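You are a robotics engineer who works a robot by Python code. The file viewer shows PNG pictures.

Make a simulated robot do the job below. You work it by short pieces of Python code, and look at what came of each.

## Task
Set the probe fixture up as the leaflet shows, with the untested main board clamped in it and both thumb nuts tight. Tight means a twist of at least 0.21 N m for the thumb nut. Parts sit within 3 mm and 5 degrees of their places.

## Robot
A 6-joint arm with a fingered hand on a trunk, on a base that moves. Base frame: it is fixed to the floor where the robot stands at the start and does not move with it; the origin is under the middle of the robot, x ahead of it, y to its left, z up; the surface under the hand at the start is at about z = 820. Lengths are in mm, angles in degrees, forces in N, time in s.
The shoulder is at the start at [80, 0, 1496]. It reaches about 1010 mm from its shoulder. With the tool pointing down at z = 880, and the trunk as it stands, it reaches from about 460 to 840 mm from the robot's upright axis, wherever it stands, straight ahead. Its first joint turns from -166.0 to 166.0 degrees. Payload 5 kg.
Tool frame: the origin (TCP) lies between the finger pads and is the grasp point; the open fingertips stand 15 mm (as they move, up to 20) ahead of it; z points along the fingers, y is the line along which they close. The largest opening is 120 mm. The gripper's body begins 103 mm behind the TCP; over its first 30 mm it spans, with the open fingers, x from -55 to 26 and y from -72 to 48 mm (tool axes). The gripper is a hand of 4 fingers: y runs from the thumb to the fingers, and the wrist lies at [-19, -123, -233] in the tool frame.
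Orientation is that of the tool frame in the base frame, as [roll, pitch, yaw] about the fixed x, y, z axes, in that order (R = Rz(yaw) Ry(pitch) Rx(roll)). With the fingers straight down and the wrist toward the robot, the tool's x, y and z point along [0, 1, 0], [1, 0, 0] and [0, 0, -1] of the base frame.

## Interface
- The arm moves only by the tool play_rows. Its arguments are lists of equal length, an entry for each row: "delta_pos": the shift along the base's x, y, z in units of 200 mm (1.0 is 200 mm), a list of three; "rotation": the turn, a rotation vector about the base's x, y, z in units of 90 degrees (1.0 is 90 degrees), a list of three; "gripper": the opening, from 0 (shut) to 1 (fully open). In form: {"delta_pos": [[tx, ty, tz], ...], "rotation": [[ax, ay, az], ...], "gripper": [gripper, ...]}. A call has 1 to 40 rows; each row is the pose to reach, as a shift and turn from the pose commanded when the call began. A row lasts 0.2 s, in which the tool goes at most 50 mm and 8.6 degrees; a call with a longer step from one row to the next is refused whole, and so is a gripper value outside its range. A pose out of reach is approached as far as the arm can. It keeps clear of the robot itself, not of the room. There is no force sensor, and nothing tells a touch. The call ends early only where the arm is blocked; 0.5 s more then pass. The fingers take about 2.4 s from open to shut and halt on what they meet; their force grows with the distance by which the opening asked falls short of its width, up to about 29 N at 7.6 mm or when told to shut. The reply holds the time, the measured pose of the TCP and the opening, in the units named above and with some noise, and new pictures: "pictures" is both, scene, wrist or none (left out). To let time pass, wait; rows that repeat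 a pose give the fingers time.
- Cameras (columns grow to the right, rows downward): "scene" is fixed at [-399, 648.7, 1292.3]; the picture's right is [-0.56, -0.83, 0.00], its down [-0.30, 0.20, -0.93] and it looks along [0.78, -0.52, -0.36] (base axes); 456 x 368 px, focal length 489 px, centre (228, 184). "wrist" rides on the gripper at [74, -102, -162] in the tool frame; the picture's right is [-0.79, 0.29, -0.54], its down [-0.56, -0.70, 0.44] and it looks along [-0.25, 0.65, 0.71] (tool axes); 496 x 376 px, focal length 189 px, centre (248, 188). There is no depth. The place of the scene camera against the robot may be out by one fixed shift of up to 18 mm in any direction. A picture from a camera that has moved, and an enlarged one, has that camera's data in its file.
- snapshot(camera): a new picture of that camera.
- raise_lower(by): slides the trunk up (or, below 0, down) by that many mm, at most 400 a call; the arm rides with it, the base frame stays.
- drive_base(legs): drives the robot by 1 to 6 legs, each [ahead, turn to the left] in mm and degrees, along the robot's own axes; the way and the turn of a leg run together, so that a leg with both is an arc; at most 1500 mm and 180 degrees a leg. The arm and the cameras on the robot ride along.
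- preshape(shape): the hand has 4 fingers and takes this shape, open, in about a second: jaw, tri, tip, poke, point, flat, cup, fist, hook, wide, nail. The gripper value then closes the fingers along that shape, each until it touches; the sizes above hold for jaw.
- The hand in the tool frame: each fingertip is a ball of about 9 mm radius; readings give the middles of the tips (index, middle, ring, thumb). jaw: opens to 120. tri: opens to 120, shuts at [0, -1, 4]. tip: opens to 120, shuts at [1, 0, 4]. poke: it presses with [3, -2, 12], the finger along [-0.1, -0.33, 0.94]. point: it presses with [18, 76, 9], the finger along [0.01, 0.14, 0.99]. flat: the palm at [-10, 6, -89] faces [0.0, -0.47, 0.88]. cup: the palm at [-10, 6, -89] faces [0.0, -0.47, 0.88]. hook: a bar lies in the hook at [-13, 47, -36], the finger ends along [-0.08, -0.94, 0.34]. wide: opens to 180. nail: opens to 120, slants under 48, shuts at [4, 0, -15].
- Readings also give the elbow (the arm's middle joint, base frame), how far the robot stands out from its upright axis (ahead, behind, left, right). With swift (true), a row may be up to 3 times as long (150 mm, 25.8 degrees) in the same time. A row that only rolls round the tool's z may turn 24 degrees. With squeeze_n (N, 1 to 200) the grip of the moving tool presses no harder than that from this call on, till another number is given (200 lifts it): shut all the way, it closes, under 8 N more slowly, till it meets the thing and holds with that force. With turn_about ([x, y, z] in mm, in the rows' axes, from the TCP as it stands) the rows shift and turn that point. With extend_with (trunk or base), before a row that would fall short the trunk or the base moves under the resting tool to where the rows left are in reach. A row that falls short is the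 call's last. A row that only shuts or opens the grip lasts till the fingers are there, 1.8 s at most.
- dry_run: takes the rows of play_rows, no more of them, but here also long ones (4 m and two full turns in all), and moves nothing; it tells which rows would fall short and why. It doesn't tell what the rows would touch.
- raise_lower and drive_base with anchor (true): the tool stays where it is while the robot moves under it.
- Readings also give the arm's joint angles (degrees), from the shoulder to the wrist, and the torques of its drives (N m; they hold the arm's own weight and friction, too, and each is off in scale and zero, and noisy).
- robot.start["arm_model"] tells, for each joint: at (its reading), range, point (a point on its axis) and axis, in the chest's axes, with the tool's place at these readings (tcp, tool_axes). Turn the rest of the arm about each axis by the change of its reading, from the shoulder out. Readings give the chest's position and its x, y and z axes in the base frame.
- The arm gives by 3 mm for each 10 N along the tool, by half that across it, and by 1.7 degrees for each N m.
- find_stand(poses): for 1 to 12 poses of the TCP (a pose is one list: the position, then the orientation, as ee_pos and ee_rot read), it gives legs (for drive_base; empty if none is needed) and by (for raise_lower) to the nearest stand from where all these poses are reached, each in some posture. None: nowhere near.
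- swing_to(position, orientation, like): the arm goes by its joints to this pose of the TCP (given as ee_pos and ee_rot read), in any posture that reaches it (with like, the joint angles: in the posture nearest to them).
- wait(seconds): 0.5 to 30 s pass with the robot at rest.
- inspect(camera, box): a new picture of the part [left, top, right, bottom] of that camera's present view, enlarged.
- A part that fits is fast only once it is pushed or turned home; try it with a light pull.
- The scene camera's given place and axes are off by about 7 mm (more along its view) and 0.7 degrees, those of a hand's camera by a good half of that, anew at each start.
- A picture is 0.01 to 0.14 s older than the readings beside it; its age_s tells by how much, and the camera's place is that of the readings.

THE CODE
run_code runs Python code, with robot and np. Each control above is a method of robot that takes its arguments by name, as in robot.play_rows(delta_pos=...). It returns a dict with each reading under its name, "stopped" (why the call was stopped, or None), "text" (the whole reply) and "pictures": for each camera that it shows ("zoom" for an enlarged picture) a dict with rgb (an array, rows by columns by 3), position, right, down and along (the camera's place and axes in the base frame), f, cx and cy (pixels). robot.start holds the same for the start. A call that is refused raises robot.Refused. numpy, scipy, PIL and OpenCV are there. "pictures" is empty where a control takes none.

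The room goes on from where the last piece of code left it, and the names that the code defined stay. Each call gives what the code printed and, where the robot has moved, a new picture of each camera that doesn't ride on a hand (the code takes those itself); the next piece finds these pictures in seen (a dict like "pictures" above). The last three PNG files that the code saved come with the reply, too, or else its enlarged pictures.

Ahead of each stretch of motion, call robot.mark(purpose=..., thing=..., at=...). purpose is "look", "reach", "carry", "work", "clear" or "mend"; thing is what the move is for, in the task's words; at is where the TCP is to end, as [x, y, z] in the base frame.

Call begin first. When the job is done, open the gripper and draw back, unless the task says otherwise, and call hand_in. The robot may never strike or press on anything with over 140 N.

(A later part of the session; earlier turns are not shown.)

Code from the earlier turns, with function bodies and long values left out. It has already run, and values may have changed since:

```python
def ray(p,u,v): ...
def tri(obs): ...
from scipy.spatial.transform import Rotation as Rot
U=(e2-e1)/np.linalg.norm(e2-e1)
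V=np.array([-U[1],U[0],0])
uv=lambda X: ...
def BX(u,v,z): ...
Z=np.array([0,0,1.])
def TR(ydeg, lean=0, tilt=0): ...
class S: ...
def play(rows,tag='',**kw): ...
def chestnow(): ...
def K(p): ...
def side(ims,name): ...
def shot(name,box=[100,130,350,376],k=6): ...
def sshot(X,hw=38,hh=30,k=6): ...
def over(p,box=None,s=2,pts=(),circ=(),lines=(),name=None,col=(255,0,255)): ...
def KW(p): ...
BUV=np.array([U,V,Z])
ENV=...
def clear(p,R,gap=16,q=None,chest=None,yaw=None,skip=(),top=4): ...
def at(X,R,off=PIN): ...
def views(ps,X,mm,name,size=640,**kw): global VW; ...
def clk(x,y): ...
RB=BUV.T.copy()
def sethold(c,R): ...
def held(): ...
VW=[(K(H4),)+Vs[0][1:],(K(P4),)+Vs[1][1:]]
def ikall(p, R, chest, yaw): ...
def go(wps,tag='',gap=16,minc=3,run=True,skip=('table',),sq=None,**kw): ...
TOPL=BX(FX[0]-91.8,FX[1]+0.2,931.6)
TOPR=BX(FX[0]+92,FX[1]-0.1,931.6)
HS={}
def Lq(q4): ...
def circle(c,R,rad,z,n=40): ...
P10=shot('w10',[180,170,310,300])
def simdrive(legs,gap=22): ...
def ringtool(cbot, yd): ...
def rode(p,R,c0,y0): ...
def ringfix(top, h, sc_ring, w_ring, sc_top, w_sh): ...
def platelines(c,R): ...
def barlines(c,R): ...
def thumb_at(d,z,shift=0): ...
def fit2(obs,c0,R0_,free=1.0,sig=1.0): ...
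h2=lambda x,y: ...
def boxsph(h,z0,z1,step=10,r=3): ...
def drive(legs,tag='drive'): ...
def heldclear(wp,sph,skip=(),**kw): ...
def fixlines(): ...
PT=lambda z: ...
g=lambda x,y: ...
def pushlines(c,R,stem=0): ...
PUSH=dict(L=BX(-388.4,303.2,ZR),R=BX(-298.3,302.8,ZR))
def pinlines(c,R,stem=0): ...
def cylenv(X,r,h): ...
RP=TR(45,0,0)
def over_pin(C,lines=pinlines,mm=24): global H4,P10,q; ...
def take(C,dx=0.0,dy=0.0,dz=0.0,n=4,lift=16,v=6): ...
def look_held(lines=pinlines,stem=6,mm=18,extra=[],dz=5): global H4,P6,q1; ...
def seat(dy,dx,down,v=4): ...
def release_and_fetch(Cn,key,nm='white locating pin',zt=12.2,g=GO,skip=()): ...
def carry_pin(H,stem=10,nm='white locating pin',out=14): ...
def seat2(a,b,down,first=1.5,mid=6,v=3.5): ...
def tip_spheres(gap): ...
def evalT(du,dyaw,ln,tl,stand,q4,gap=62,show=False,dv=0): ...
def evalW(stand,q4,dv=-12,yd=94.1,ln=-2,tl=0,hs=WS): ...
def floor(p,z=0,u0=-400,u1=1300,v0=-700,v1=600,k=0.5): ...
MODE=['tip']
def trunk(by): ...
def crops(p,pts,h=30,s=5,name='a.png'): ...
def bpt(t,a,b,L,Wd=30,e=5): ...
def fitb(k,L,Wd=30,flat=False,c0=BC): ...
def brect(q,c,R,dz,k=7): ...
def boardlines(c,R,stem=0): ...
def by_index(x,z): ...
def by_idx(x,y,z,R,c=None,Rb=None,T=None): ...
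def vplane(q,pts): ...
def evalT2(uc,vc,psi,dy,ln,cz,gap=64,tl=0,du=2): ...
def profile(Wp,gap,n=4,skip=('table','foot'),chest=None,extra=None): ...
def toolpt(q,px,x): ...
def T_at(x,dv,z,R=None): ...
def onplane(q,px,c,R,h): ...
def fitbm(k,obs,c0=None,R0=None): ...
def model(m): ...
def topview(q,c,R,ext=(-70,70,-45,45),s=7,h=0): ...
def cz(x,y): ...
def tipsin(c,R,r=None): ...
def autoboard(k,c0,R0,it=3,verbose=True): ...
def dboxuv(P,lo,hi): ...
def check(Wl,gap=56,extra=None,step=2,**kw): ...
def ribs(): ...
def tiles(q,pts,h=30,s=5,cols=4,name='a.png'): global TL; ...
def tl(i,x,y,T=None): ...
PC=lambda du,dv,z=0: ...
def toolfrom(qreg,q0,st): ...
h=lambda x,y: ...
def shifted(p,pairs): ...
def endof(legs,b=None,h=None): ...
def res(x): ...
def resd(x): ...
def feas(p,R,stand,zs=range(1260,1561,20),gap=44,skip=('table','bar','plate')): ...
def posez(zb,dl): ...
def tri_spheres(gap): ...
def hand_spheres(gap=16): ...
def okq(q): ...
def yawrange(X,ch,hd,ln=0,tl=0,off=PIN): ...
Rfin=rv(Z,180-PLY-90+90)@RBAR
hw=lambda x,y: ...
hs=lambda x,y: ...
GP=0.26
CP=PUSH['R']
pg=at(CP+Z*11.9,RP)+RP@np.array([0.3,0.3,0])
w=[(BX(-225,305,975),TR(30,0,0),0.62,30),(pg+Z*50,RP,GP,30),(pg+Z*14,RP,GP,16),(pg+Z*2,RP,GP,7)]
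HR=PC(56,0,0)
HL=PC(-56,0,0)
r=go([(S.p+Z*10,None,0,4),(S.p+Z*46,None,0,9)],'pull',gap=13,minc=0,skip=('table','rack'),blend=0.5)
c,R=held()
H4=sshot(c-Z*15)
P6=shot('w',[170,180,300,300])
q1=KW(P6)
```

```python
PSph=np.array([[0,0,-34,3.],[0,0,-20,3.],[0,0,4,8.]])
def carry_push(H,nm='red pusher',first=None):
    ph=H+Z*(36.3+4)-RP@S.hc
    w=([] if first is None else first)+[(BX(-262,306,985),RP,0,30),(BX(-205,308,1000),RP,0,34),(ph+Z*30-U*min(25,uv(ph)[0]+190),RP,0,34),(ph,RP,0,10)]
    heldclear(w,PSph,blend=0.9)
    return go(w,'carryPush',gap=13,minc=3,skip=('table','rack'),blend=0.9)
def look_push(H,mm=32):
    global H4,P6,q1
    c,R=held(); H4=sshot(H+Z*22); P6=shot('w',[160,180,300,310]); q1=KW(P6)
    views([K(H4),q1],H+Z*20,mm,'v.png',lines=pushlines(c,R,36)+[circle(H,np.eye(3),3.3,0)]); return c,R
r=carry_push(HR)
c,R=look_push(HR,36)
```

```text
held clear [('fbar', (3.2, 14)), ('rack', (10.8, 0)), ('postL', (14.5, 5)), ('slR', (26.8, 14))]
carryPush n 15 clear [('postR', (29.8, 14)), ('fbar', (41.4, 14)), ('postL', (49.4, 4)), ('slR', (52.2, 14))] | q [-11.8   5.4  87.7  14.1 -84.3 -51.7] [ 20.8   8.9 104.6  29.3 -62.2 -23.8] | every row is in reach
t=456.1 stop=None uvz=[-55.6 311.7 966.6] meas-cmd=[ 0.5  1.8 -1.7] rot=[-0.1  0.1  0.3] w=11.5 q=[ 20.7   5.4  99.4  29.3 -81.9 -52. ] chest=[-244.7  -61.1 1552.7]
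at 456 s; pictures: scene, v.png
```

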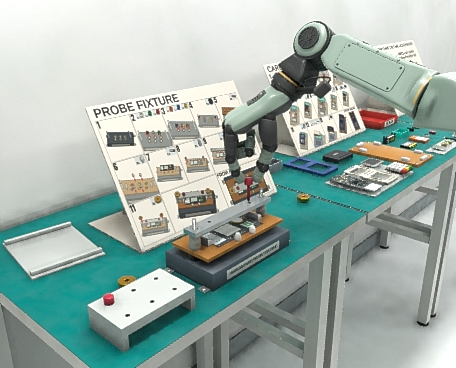

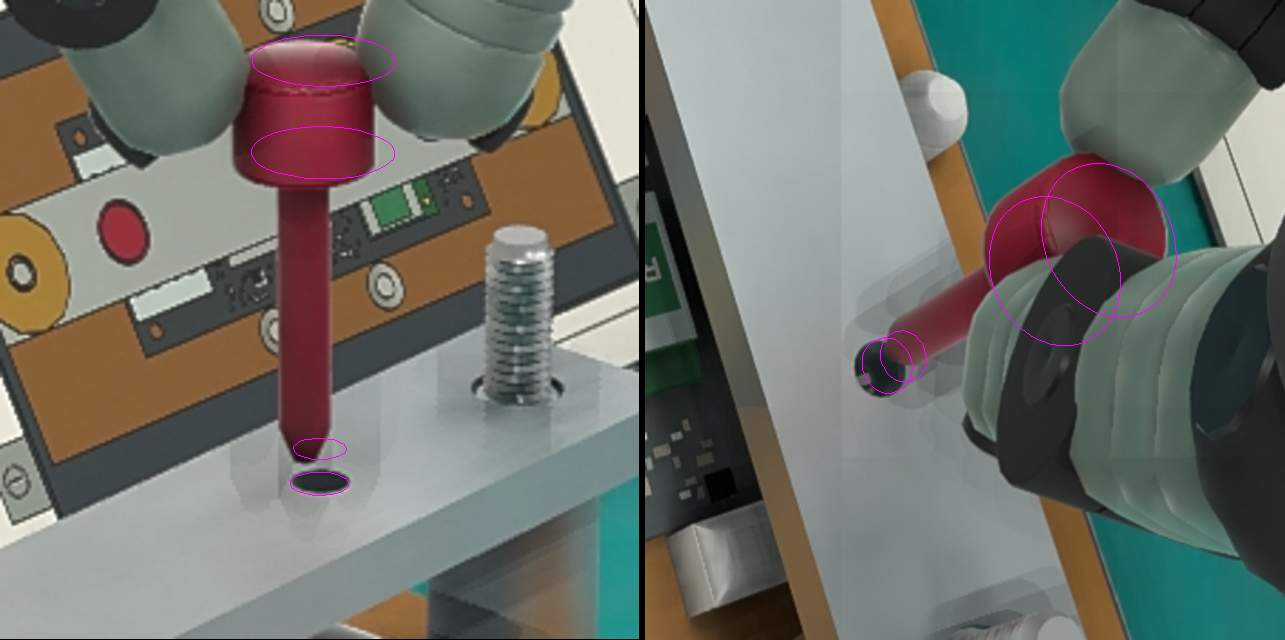

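```python
def reltip(H,hs_,hw_,ts_,tw_):
    def shift(p,X,px):
        o,d=ray(p,*clk(*px)[1:]); Y=o+d*((X-o)@d); q_=dict(p); q_['position']=np.array(p['position'])+(X-Y); return q_
    a=shift(VW[0][0],H,hs_); b=shift(VW[1][0],H,hw_)
    X,e=tri([(a,)+tuple(clk(*ts_)[1:]),(b,)+tuple(clk(*tw_)[1:])]); print('rel',np.round((X-H)@BUV.T,2),e); return X-H
dt_=reltip(HR,(320,481.5),(880,368),(304,459),(901,349))
dh_=reltip(HR,(320,481.5),(880,368),(304,64),(1101,228))
```

```text
rel [-1.   1.7  2.7] [0.2, 0.2]
rel [-1.6  1.3 50.6] [0.3, 0.3]
at 456 s; pictures: none, as the robot has not moved
```

```python
def feed(dt,dh,extra=0.0):
    d0=np.r_[dt[:2],0]; d1=np.r_[((dt+dh)/2)[:2],0]; p0=S.p.copy(); D=dt[2]+36.3+extra
    return go([(p0-d0-Z*0.8,None,0,2),(p0-d0-Z*9,None,0,4),(p0-d1-Z*(D-7),None,0,8),(p0-d1-Z*D,None,0,3.5)],'feed',gap=13,minc=-3,skip=('table',),blend=0.4)
r=feed(dt_,dh_,-0.2); print(r['fingertips'])
H4=sshot(HR-Z*8); P6=shot('w',[160,180,300,310]); q1=KW(P6)
views([K(H4),q1],HR-Z*8,38,'v.png',lines=pushlines(HR,np.eye(3),36))
```

```text
feed n 10 clear [('fbar', (2.7, 9)), ('postR', (10.7, 9)), ('slR', (18.1, 9)), ('fplate', (29.9, 9))] | q [ 20.8   4.8  93.8  29.3 -82.  -55.1] [ 21.    5.4  99.5  29.9 -76.5 -51.8] | every row is in reach
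t=458.4 stop=None uvz=[-53.8 308.7 928.9] meas-cmd=[ 1.   0.3 -0.6] rot=[-0.1  0.1  0.3] w=11.5 q=[ 21.    4.7  93.8  30.  -76.5 -55.4] chest=[-244.7  -61.2 1552.7]
[[2.7, 14.9, 5.4], [-11.6, -3.7, -64.8], [-32.4, -6.4, -74.5], [0.8, -16.0, 4.2]]
at 458 s; pictures: scene, v.png
```

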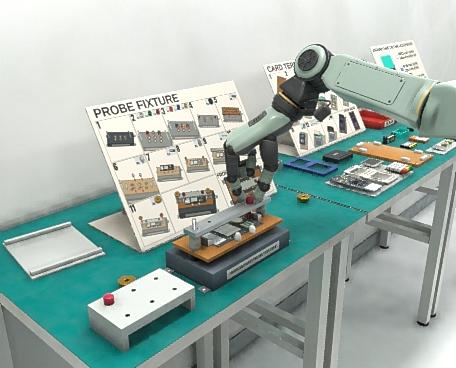

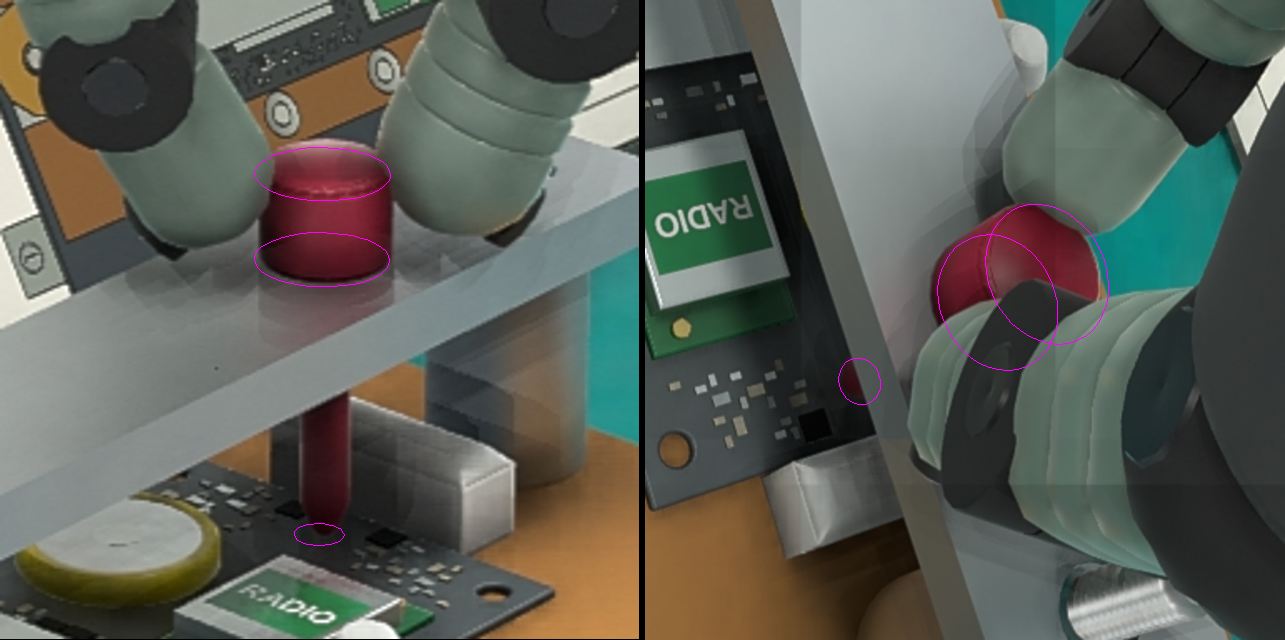

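```python
robot.mark(purpose='clear',thing='red pusher',at=list(map(float,S.p+Z*40)))
play([(S.p-Z*0.6,S.R.copy(),0.0),(S.p-Z*0.6,S.R.copy(),GP)],'release')
ENV['puR']=cylenv(HR,8,12)
CP=PUSH['L']; pg=at(CP+Z*11.9,RP)+RP@np.array([0.9,1.3,0])
robot.mark(purpose='reach',thing='second red pusher',at=list(map(float,pg)))
w=[(S.p+Z*28,RP,GP,14),(BX(-110,309,972),RP,GP,40),(BX(-230,306,968),RP,GP,42),(pg+Z*45+U*10,RP,GP,40),(pg+Z*12,RP,GP,16),(pg+Z*1.5,RP,GP,7)]
r=go(w,'toPushL',gap=31,minc=1,skip=('table',),blend=0.9)
if r: over_pin(CP,pushlines,mm=28)
ps2=sshot(HR,hw=38,hh=30); over(K(ps2),None,2,lines=pushlines(HR,np.eye(3),36),name='b.png')
```

```text
t=460.3 stop=None uvz=[-54.9 310.2 928. ] meas-cmd=[-0.1  1.8 -0.9] rot=[-0.1  0.1  0.3] w=31.5 q=[ 21.    4.7  93.6  30.  -76.3 -55.5] chest=[-244.8  -61.2 1552.7]
toPushL n 17 clear [('rack', (2.9, 16)), ('fbar', (3.5, 0)), ('puR', (4.2, 0)), ('pushL', (4.7, 16))] | q [-21.6   4.7  69.7   8.6 -79.8 -55.1] [ 20.9  16.3 100.7  29.9 -49.9 -14.3] | every row is in reach
t=464.0 stop=None uvz=[-389.4  303.8  877.1] meas-cmd=[-0.3 -0.6 -0.7] rot=[-0.1 -0.   0.3] w=31.5 q=[-21.7  16.2  69.8   8.7 -49.9 -14.8] chest=[-244.8  -61.1 1552.7]
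tips [-407.   321.5  872.7] [-369.9  285.   873.4] mid-C [-0.   0.  12.6]
at 464 s; pictures: scene, v.png, b.png
```

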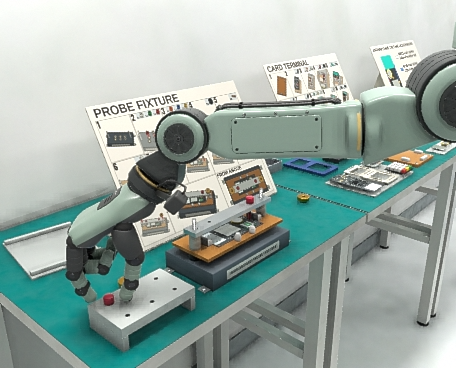

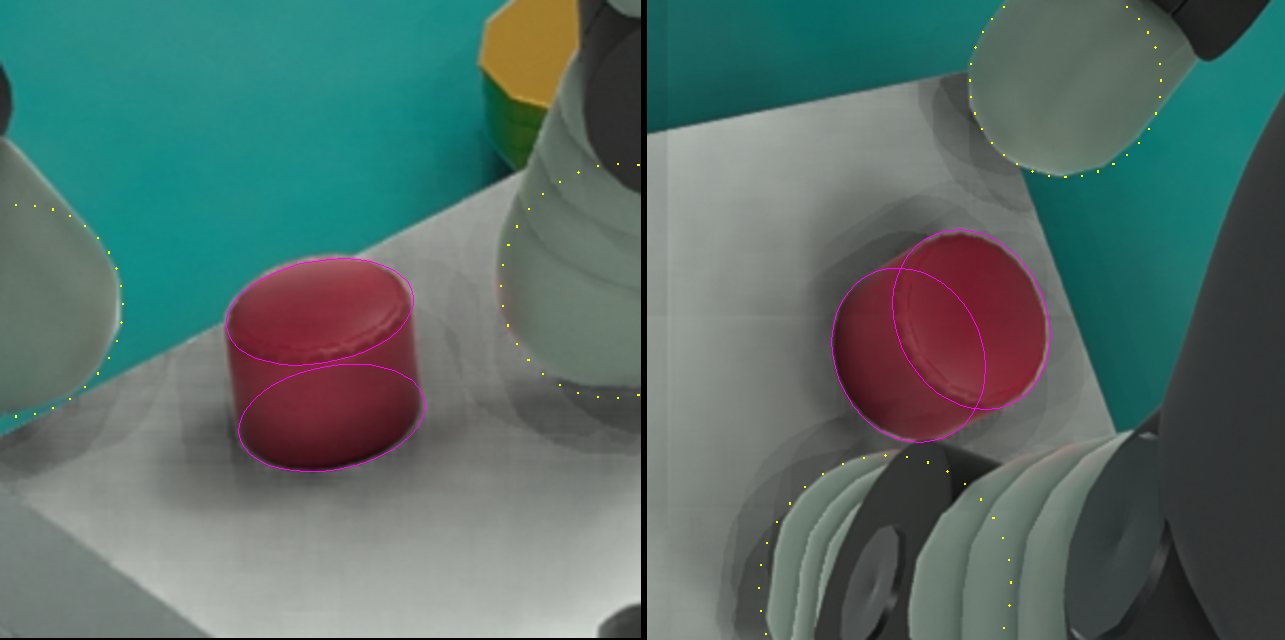

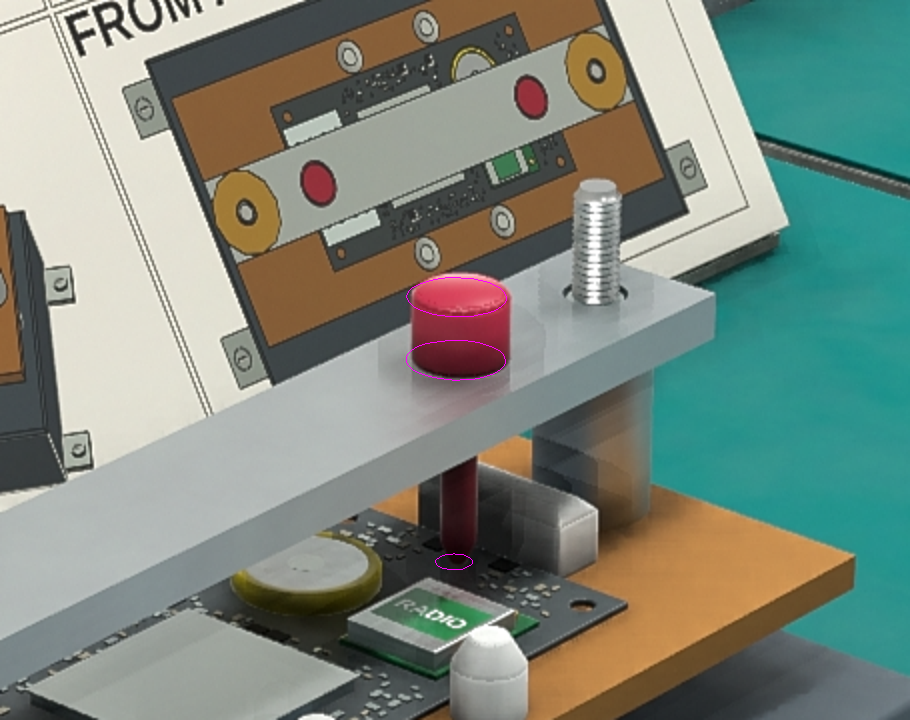

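```python
r=take(CP,dx=0.1,dy=0.0,dz=-1.5,n=4)
ENV.pop('pushL',None)
robot.mark(purpose='carry',thing='second red pusher',at=list(map(float,HL-RP@S.hc)))
if 9<r['gripper_width']<18:
    r=go([(S.p+Z*10,None,0,4),(S.p+Z*46,None,0,9)],'pull',gap=13,minc=0,skip=('table','rack'),blend=0.5); print(r['fingertips'])
    c,R=held(); H4=sshot(c-Z*15); P6=shot('w',[170,180,300,300]); q1=KW(P6)
    views([K(H4),q1],c-Z*14,38,'v.png',lines=pushlines(c,R,36.6))
```

```text
t=464.9 stop=None uvz=[-390.5  305.2  876.2] meas-cmd=[-1.3  0.9 -0.1] rot=[-0.1 -0.   0.3] w=12.5 q=[-21.7  16.3  69.5   8.7 -49.6 -14.8] chest=[-244.8  -61.  1552.7]
[[1.8, 16.0, 4.7], [-10.9, -5.5, -55.3], [-32.4, -8.2, -65.6], [-0.2, -16.4, 3.7]]
pull n 8 clear [('nut1', (86.2, 0)), ('postL', (124.1, 0)), ('fbar', (129.1, 0)), ('slL', (138.4, 0))] | q [-21.6  15.5  69.7   7.9 -57.7 -14.7] [-21.6  16.3  78.4   8.8 -49.8 -13.3] | every row is in reach
t=466.9 stop=None uvz=[-389.7  305.5  922.6] meas-cmd=[-0.5  1.2  0.3] rot=[-0.1 -0.   0.3] w=10.1 q=[-21.7  15.4  78.6   7.9 -57.7 -13.4] chest=[-244.9  -61.  1552.7]
[[2.1, 14.9, 6.0], [-11.0, -4.2, -64.4], [-33.0, -7.5, -74.3], [-1.1, -15.7, 3.7]]
at 467 s; pictures: scene, v.png
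```

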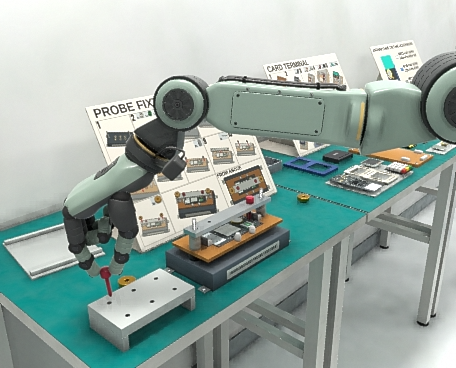

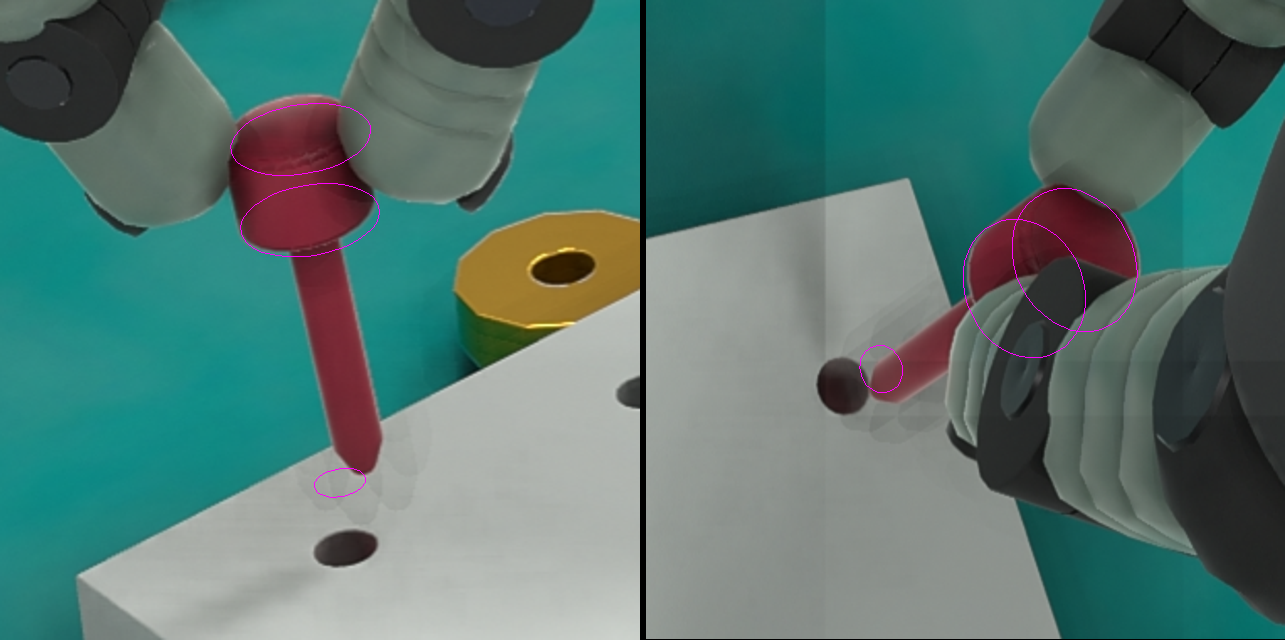

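```python
Xt,e=tri([clk(363,469),clk(884,391)]); Xh,e2=tri([clk(294,131),clk(1075,252)]); print(uv(Xt),e,uv(Xh),e2)
n=(Xh-Xt)/np.linalg.norm(Xh-Xt); print('tilt',uv(n*57.3),np.linalg.norm(Xh-Xt))
Rr=Rot.from_rotvec(np.cross(Z,n)).as_matrix(); sethold(Xt+n*36.3,Rr@RB)
Rh=Rr.T@S.R; ph=HL+Z*(36.3+4.5)-Rh@S.hc+(U*0.6-V*0.8)
w=[(BX(-330,306,965),RP,0,26),(BX(-250,307,998),Rh,0,32),(BX(-192,308,998),Rh,0,30),(ph+Z*18,Rh,0,20),(ph,Rh,0,9)]
heldclear(w,PSph,blend=0.8)
r=go(w,'carryPush',gap=13,minc=3,skip=('table','rack'),blend=0.8)
c,R=look_push(HL,36)
```

```text
[-385.6  302.2  870.7] [0.1, 0.1] [-389.1  302.9  918.8] [0.3, 0.3]
tilt [-4.2  0.8 57.1] 48.234424058320826
held clear [('fbar', (3.7, 13)), ('rack', (10.9, 0)), ('postL', (12.5, 8)), ('slL', (27.5, 13))]
carryPush n 14 clear [('postL', (30.7, 13)), ('fbar', (40.4, 13)), ('slL', (53.8, 13)), ('hFL', (68.9, 13))] | q [-21.4   4.3  78.8   8.1 -76.4 -40.4] [  7.7  15.3 103.   27.7 -58.  -13.4] | every row is in reach
t=469.9 stop=None uvz=[-166.3  309.7  967.9] meas-cmd=[ 0.2  0.4 -0.7] rot=[-0.2 -0.1  0.2] w=10.1 q=[  7.7   4.1  99.6  27.6 -73.9 -40.6] chest=[-244.8  -61.3 1552.7]
at 470 s; pictures: scene, v.png
```

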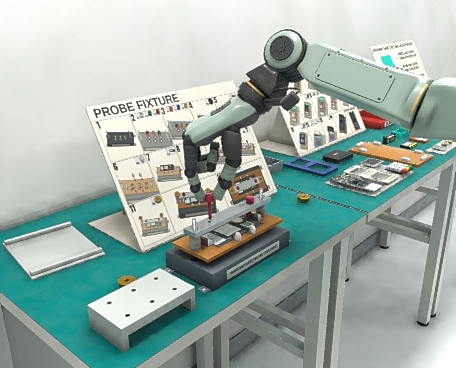

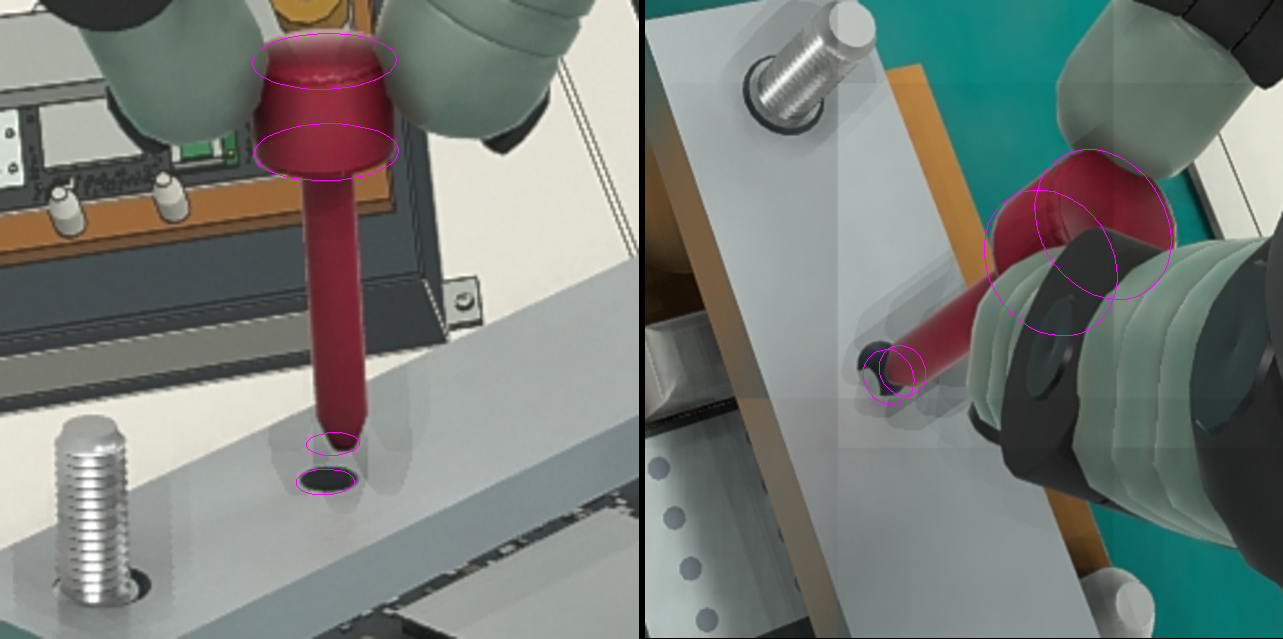

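```python
dt_=reltip(HL,(328,479),(882,369),(343,446),(897,374))
dh_=reltip(HL,(328,479),(882,369),(323,56),(1106,224))
if np.linalg.norm(dt_[:2])<3:
    r=feed(dt_,dh_,-0.3); print(r['fingertips'])
    H4=sshot(HL-Z*8); P6=shot('w',[160,180,300,310]); q1=KW(P6)
    views([K(H4),q1],HL-Z*8,38,'v.png',lines=pushlines(HL,np.eye(3),36))
```

```text
rel [ 1.8 -0.6  3.8] [0.1, 0.1]
rel [ 1.6  0.6 51.2] [0.2, 0.2]
feed n 10 clear [('fbar', (0.7, 9)), ('postL', (9.0, 9)), ('slL', (16.9, 9)), ('fplate', (30.6, 9))] | q [  7.4   3.9  93.2  27.6 -73.7 -43.4] [  7.6   4.4  99.3  28.7 -67.8 -40.3] | every row is in reach
t=472.2 stop=None uvz=[-167.9  309.8  928.4] meas-cmd=[ 0.3  0.6 -0.4] rot=[-0.2 -0.2  0.2] w=10.2 q=[  7.4   3.8  93.3  28.5 -67.9 -43.6] chest=[-244.8  -61.2 1552.7]
[[2.1, 14.9, 6.0], [-11.0, -4.2, -64.4], [-33.0, -7.5, -74.3], [-1.1, -15.7, 3.7]]
at 472 s; pictures: scene, v.png
```

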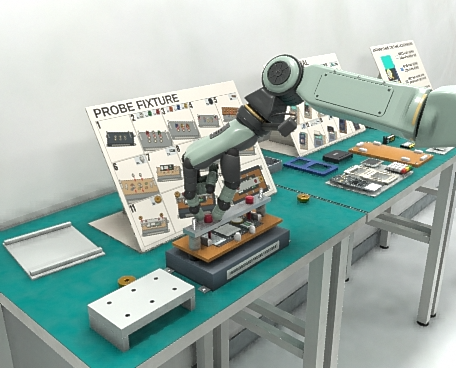

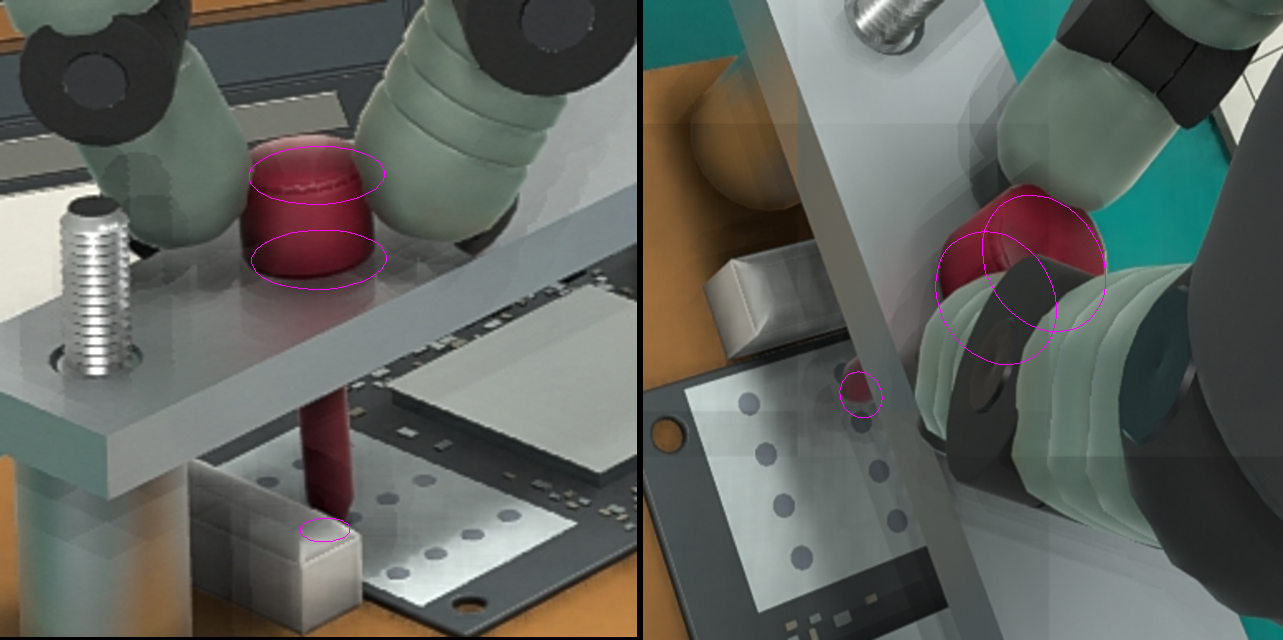

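```python
robot.mark(purpose='clear',thing='second red pusher',at=list(map(float,S.p+Z*40)))
pr=S.p-Z*0.9+S.R@np.array([0,-0.8,0])
play([(pr,S.R.copy(),0.0),(pr,S.R.copy(),GP)],'release')
ENV['puL']=cylenv(HL,8,12)
ps2=sshot(HL,hw=38,hh=30); ps3=sshot(BX(198.7,350.6,828),hw=19,hh=15); ps4=sshot(BX(-309.8,368.6,828),hw=19,hh=15)
def nutlines(c,R): return [circle(c,R,15,14),circle(c,R,15,5),circle(c,R,4,14),circle(c,R,10,0)]
N1=BX(-309.8,368.6,820.5); N2=BX(198.7,350.6,820.5)
side([over(K(ps2),None,1.4,lines=pushlines(HL,np.eye(3),36)),over(K(ps3),None,2.8,lines=nutlines(N2,np.eye(3))),over(K(ps4),None,2.8,lines=nutlines(N1,np.eye(3)))],'b.png')
c,y=chestnow()
for yd in(60,75,90,105,120):
    R=TR(yd,0,0); p_=at(N1+Z*11.8,R); q=ikall(p_,R,c,y); print(yd,q.round(),clear(p_,R,46,q,c,y,skip=('table','nut1'),top=3))
print([yawrange(np.r_[T_[:2],z],c,y) for T_ in(TOPL,TOPR) for z in(942,924)])
```

```text
t=474.0 stop=None uvz=[-167.6  308.2  927. ] meas-cmd=[-0.  -0.4 -0.9] rot=[-0.2 -0.2  0.2] w=31.1 q=[  7.5   3.7  93.2  28.6 -67.8 -43.7] chest=[-244.8  -61.1 1552.6]
60 [ -7.  26.  47.  32. -48. -57.] [('rack', 12.9), ('fbar', 38.0), ('base', 39.0)]
75 [ -5.  34.  34.  40. -53. -78.] [('rack', 23.4), ('fplate', 34.6), ('base', 35.1)]
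Traceback (most recent call last):
  File "code279", line 12, in <module>
    R=TR(yd,0,0); p_=at(N1+Z*11.8,R); q=ikall(p_,R,c,y); print(yd,q.round(),clear(p_,R,46,q,c,y,skip=('table','nut1'),top=3))
                                                                  ^^^^^^^
AttributeError: 'NoneType' object has no attribute 'round'
at 474 s; pictures: scene, b.png
```

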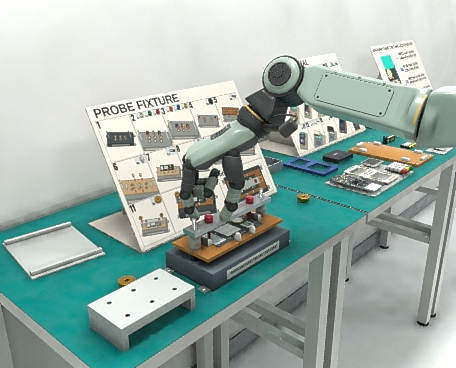

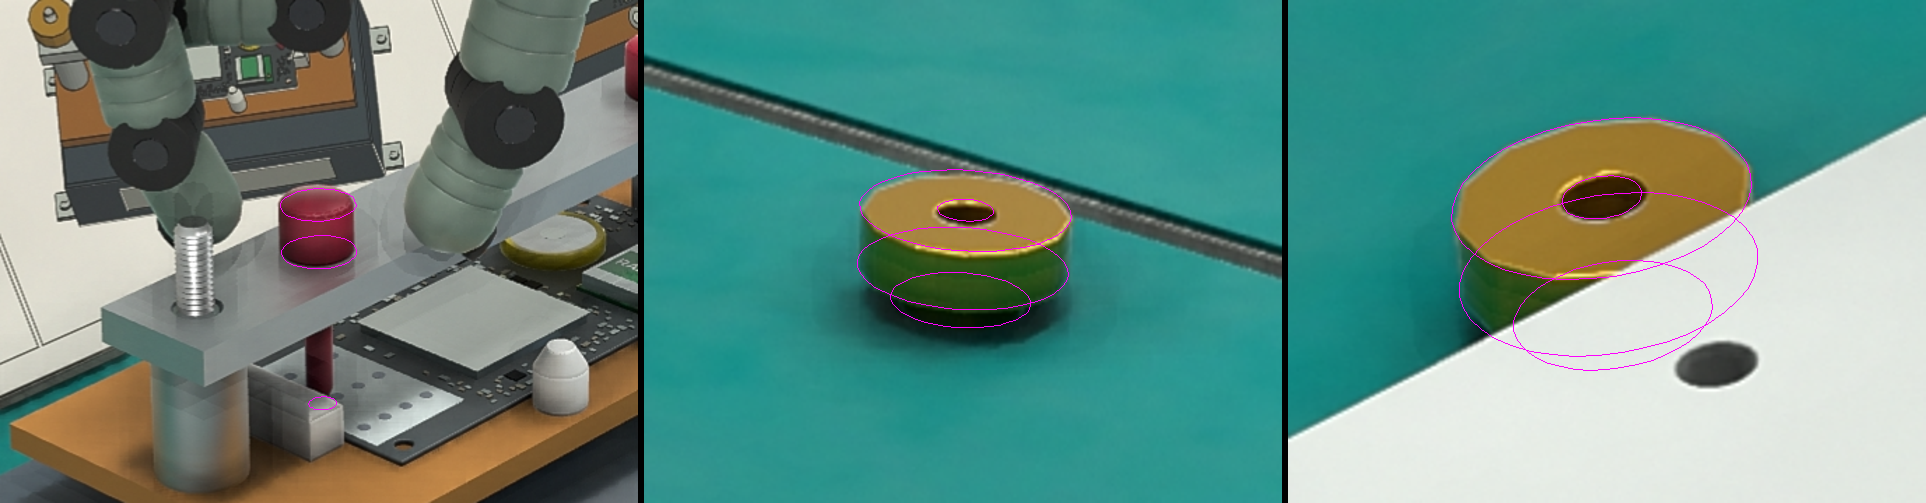

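```python
print([yawrange(np.r_[T_[:2],z],c,y) for T_ in(TOPL,TOPR) for z in(942,924)])
RN=TR(65,0,0); GN=0.385
pg=at(N1+Z*11.9,RN)+RN@np.array([0.3,0.3,0])
robot.mark(purpose='reach',thing='thumb nut',at=list(map(float,pg)))
w=[(S.p+Z*32,None,GP,14),(BX(-235,330,962),TR(52,0,0),0.33,36),(pg+Z*60+U*8,RN,GN,34),(pg+Z*16,RN,GN,18),(pg+Z*1.5,RN,GN,7)]
r=go(w,'toNut1',gap=31,minc=1,skip=('table',),blend=0.9)
def over_nut(N,mm=36):
    global P10,H4,q
    P10=shot('w10',[170,170,310,310]); q=KW(P10); T=np.array(S.last['fingertips'])@S.R.T+S.p; H4=sshot(N+[0,0,14])
    views([K(H4),q],N+[0,0,14],mm,'v.png',circ=[(T[0],9),(T[3],10)],lines=nutlines(N,np.eye(3))); print('tips',uv(T[0]),uv(T[3]),'mid-C',uv((T[0]+T[3])/2-N))
if r: over_nut(N1,42)
```

```text
[[np.int64(-90), np.int64(186)], [np.int64(-102), np.int64(168)], [np.int64(-102), np.int64(114)], [np.int64(-108), np.int64(126)]]
toNut1 n 15 clear [('fbar', (2.3, 0)), ('puL', (5.2, 0)), ('nut1', (5.4, 13)), ('postL', (8.5, 5))] | q [ -6.5   3.8  43.9  23.8 -72.7 -63.7] [  7.5  28.2  96.9  34.5 -50.1 -39.7] | every row is in reach
t=477.3 stop=None uvz=[-309.1  369.7  837.3] meas-cmd=[ 0.6  0.2 -0.6] rot=[-0.   0.   0.3] w=43.3 q=[ -6.6  28.2  43.9  34.6 -50.1 -63.9] chest=[-244.7  -61.  1552.7]
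tips [-339.4  383.3  833.4] [-279.2  356.2  833.9] mid-C [ 0.5  1.1 13.1]
at 477 s; pictures: scene, v.png
```

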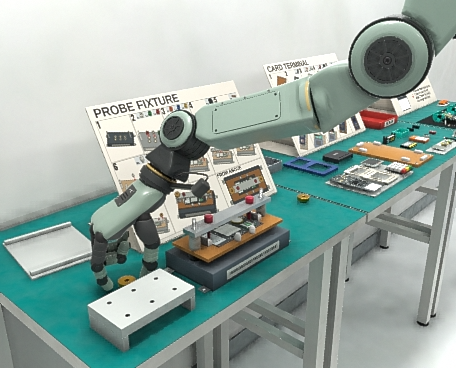

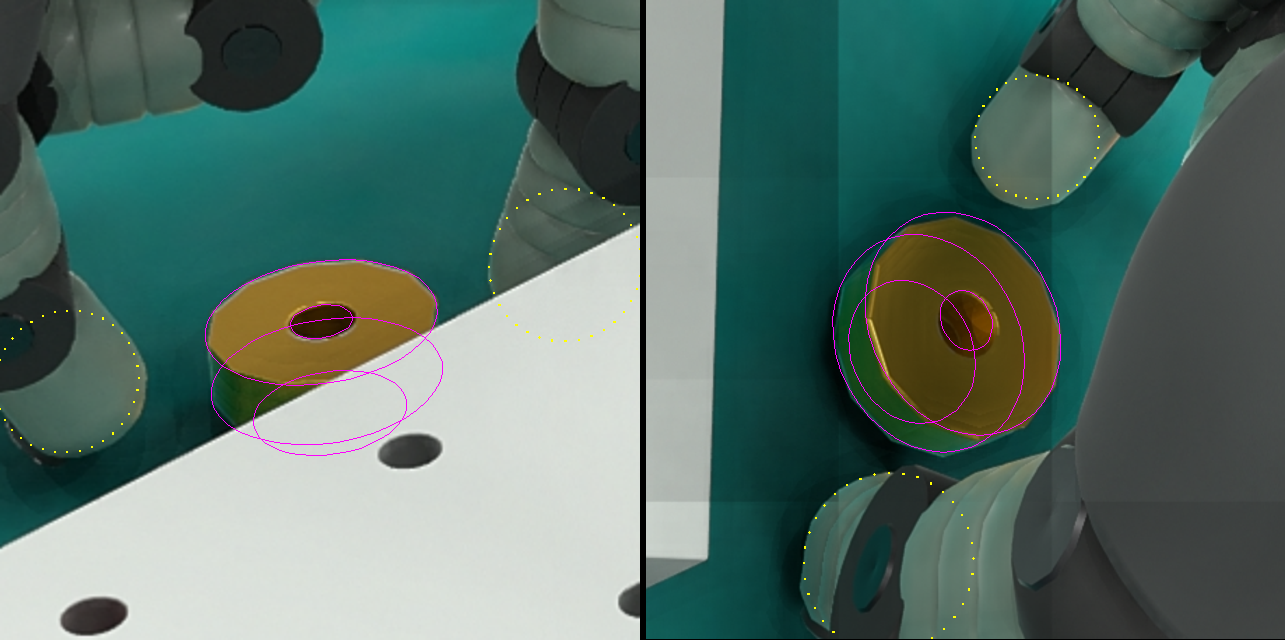

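```python
r=take(N1,dx=0.0,dy=-0.3,dz=-1.5,n=8)
ENV.pop('nut1',None)
robot.mark(purpose='carry',thing='thumb nut',at=list(map(float,TOPL+Z*15)))
if 22<r['gripper_width']<33:
    r=go([(S.p+Z*10,None,0,5),(S.p+Z*48,None,0,14)],'liftNut',gap=28,minc=3,blend=0.5); print(r['fingertips'])
    c,R=held(); over_nut(c,34)
```

```text
t=478.2 stop=None uvz=[-310.2  368.5  836.7] meas-cmd=[-0.7 -0.9  0.3] rot=[-0.   0.   0.3] w=23.8 q=[ -6.5  28.1  43.8  34.7 -50.  -64.1] chest=[-244.9  -61.2 1552.7]
[[1.7, 21.3, 6.4], [-11.4, -3.4, -55.3], [-32.9, -7.5, -65.6], [-0.2, -23.6, 4.0]]
liftNut n 7 clear [('rack', (18.8, 0)), ('fbar', (39.7, 0)), ('fplate', (42.4, 0)), ('base', (43.7, 0))] | q [ -6.5  24.8  43.7  30.5 -59.  -63.8] [ -6.5  28.3  57.8  34.6 -50.  -56.7] | every row is in reach
t=479.9 stop=None uvz=[-308.5  369.1  883.3] meas-cmd=[ 1.  -0.3 -1.1] rot=[-0.  -0.1  0.3] w=19.9 q=[ -6.4  24.6  58.2  30.5 -59.2 -56.9] chest=[-244.7  -61.  1552.7]
[[0.8, 19.3, 5.6], [-10.9, -3.2, -69.1], [-33.6, -5.3, -77.8], [-0.3, -23.0, 3.8]]
tips [-327.2  376.8  878.8] [-288.4  360.   880.6] mid-C [ 2.  -0.2 11.2]
at 480 s; pictures: scene, v.png
```

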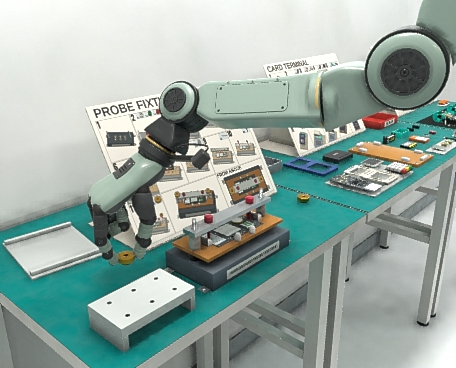

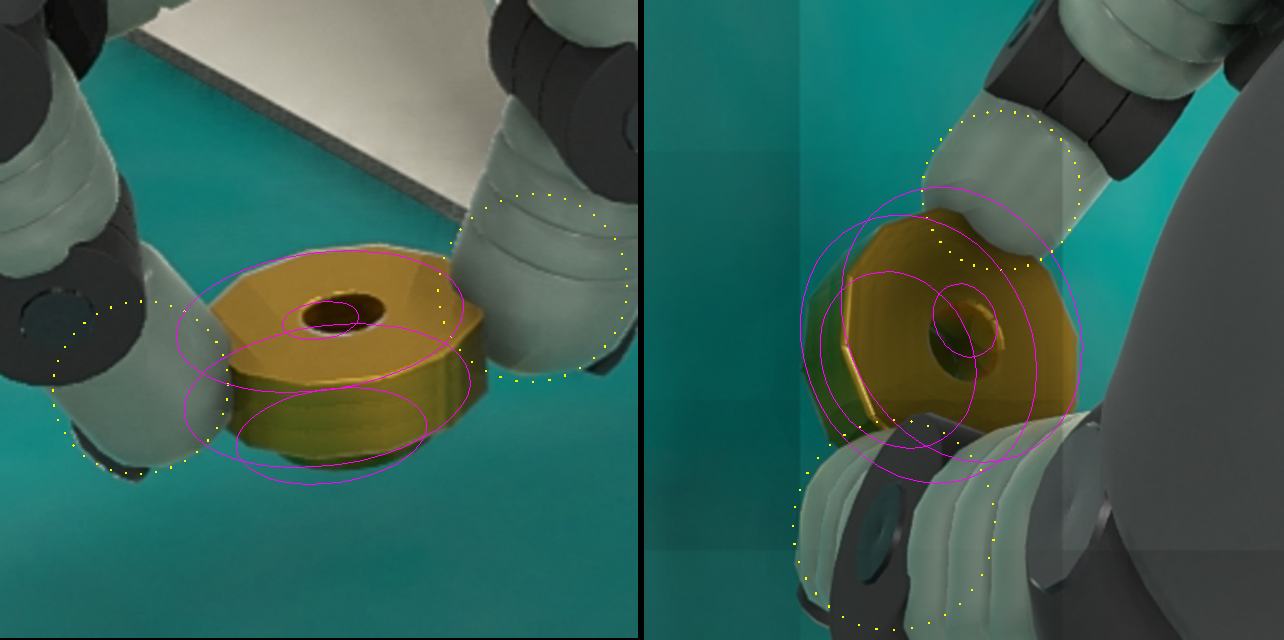

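```python
Xt,e=tri([clk(344,313),clk(967,340)]); print(uv(Xt),e,'model top',uv(c+Z*14))
sethold(Xt-Z*14,RB); print(S.hc)
ph=TOPL+Z*3.5-S.R@S.hc
NSph=np.array([[x_,y_,8,5.] for x_,y_ in((10,0),(-10,0),(0,10),(0,-10),(7,7),(-7,7),(7,-7),(-7,-7))]+[[0,0,3,3.]])
w=[(S.p+Z*45+U*15-V*8,None,0,20),(ph+Z*18-U*30+V*18,None,0,24),(ph+Z*8,None,0,12),(ph,None,0,6)]
heldclear(w,NSph,blend=0.7)
r=go(w,'carryNut',gap=28,minc=3,blend=0.7); print(r['fingertips'])
def look_nut(T_,mm=30):
    global H4,P6,q1
    c,R=held(); H4=sshot(T_+Z*3); P6=shot('w',[150,170,310,330]); q1=KW(P6)
    views([K(H4),q1],T_+Z*2,mm,'v.png',lines=[circle(c,R,15,14),circle(c,R,4,14),circle(c,R,8,0),circle(T_,np.eye(3),3,0),circle(T_,np.eye(3),5.4,-19.3)]); return c,R
c,R=look_nut(TOPL,32)
```

```text
[-307.4  368.1  882.8] [0.3, 0.3] model top [-309.8  368.6  882.5]
[ 0.3 -2.4 15.6]
held clear [('postL', (3.1, 12)), ('puL', (21.0, 12)), ('fbar', (22.7, 12)), ('slL', (31.0, 12))]
carryNut n 13 clear [('postL', (11.8, 12)), ('puL', (14.2, 12)), ('fbar', (23.8, 12)), ('rack', (32.6, 0))] | q [ -6.5  10.7  58.6  28.6 -80.4 -56.5] [  3.6  24.5  90.5  30.6 -59.5 -52.5] | every row is in reach
t=483.0 stop=None uvz=[-205.2  309.7  950.1] meas-cmd=[ 0.  -0.3 -0.6] rot=[-0.   0.   0.3] w=20.3 q=[  3.7  10.6  89.8  30.7 -79.6 -56.7] chest=[-244.8  -61.1 1552.7]
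[[0.8, 19.3, 5.6], [-10.5, -3.4, -69.8], [-33.6, -5.3, -77.8], [-0.9, -23.6, 4.4]]
at 483 s; pictures: scene, v.png
```

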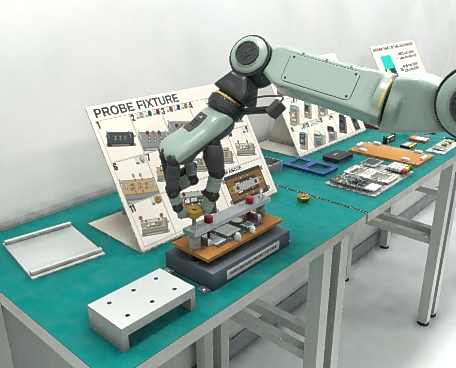

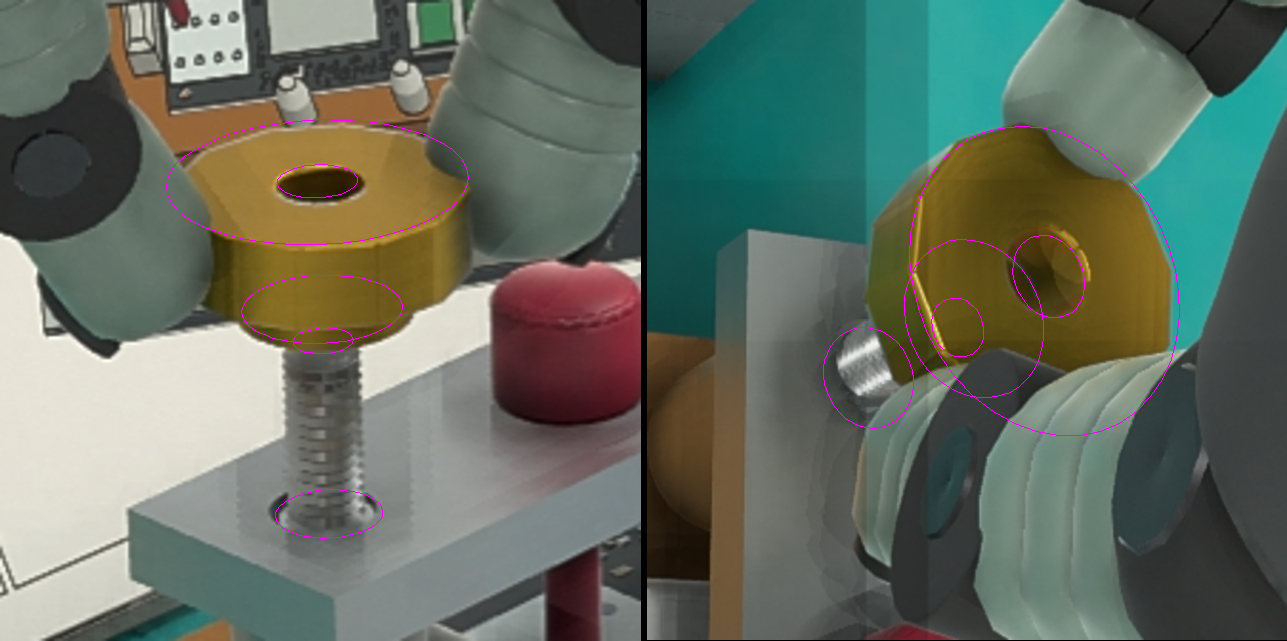

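```python
BT=lambda du,dv,z=0:np.r_[PC(du,dv)[:2],912.3+z]
WP=[BT(-105,15),BT(-105,-15),PC(-105,-45),PC(-105,45),HL+Z*11.7,TOPL-Z*19.3,PC(-58.5,-25.4,1.6),c+R[:,2]*14]
TW=tiles(q1,WP,h=50,s=3,name='a.png'); over(q1,None,1,name='b.png',lines=barlines(PT(912.3),Rfin)[1:2]+[circle(TOPL,np.eye(3),4,z_) for z_ in(-19.3,-15,-11)])
```

```text
at 483 s; pictures: a.png, b.png
```

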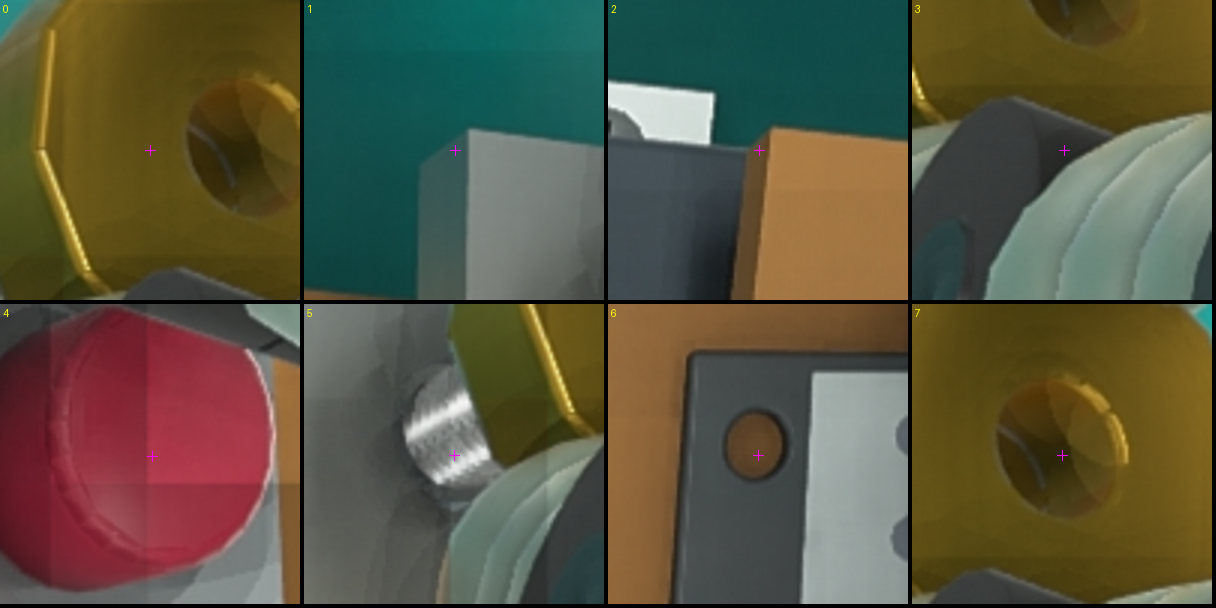

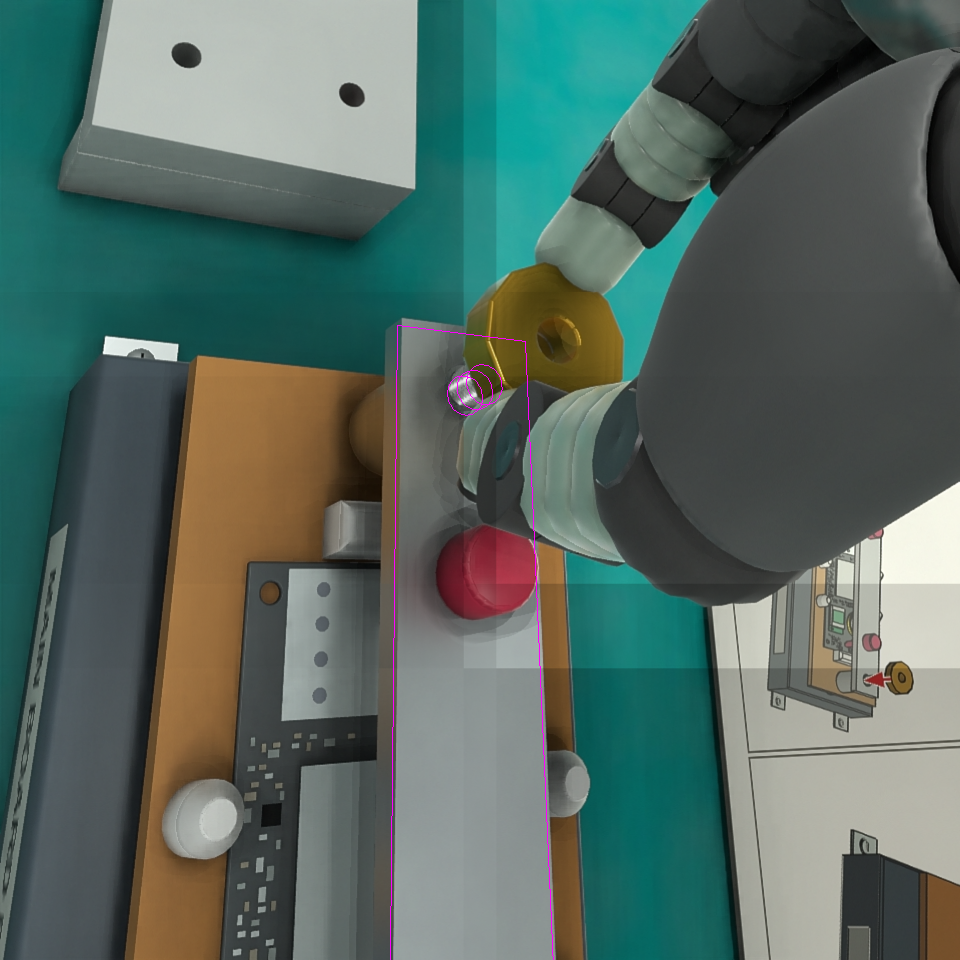

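```python
p0=S.p-U*0.6
r=play([(p0-Z*z_,S.R.copy(),0.0) for z_ in(1.5,3.2,4.6,5.4)],'nutOn'); print(r['fingertips'],r['joint torques'])
c,R=look_nut(TOPL,32)
```

```text
t=484.0 stop=None uvz=[-205.4  310.7  944.7] meas-cmd=[ 0.4  0.6 -0.6] rot=[-0.   0.   0.2] w=20.3 q=[  3.5  10.7  88.9  30.8 -78.8 -57. ] chest=[-244.7  -61.1 1552.7]
[[0.8, 19.3, 5.6], [-10.5, -3.4, -69.8], [-33.6, -5.3, -77.8], [-0.9, -23.6, 4.4]] [-0.33, 13.12, 0.07, 10.78, 0.91, 0.96, -0.14]
at 484 s; pictures: scene, v.png
```

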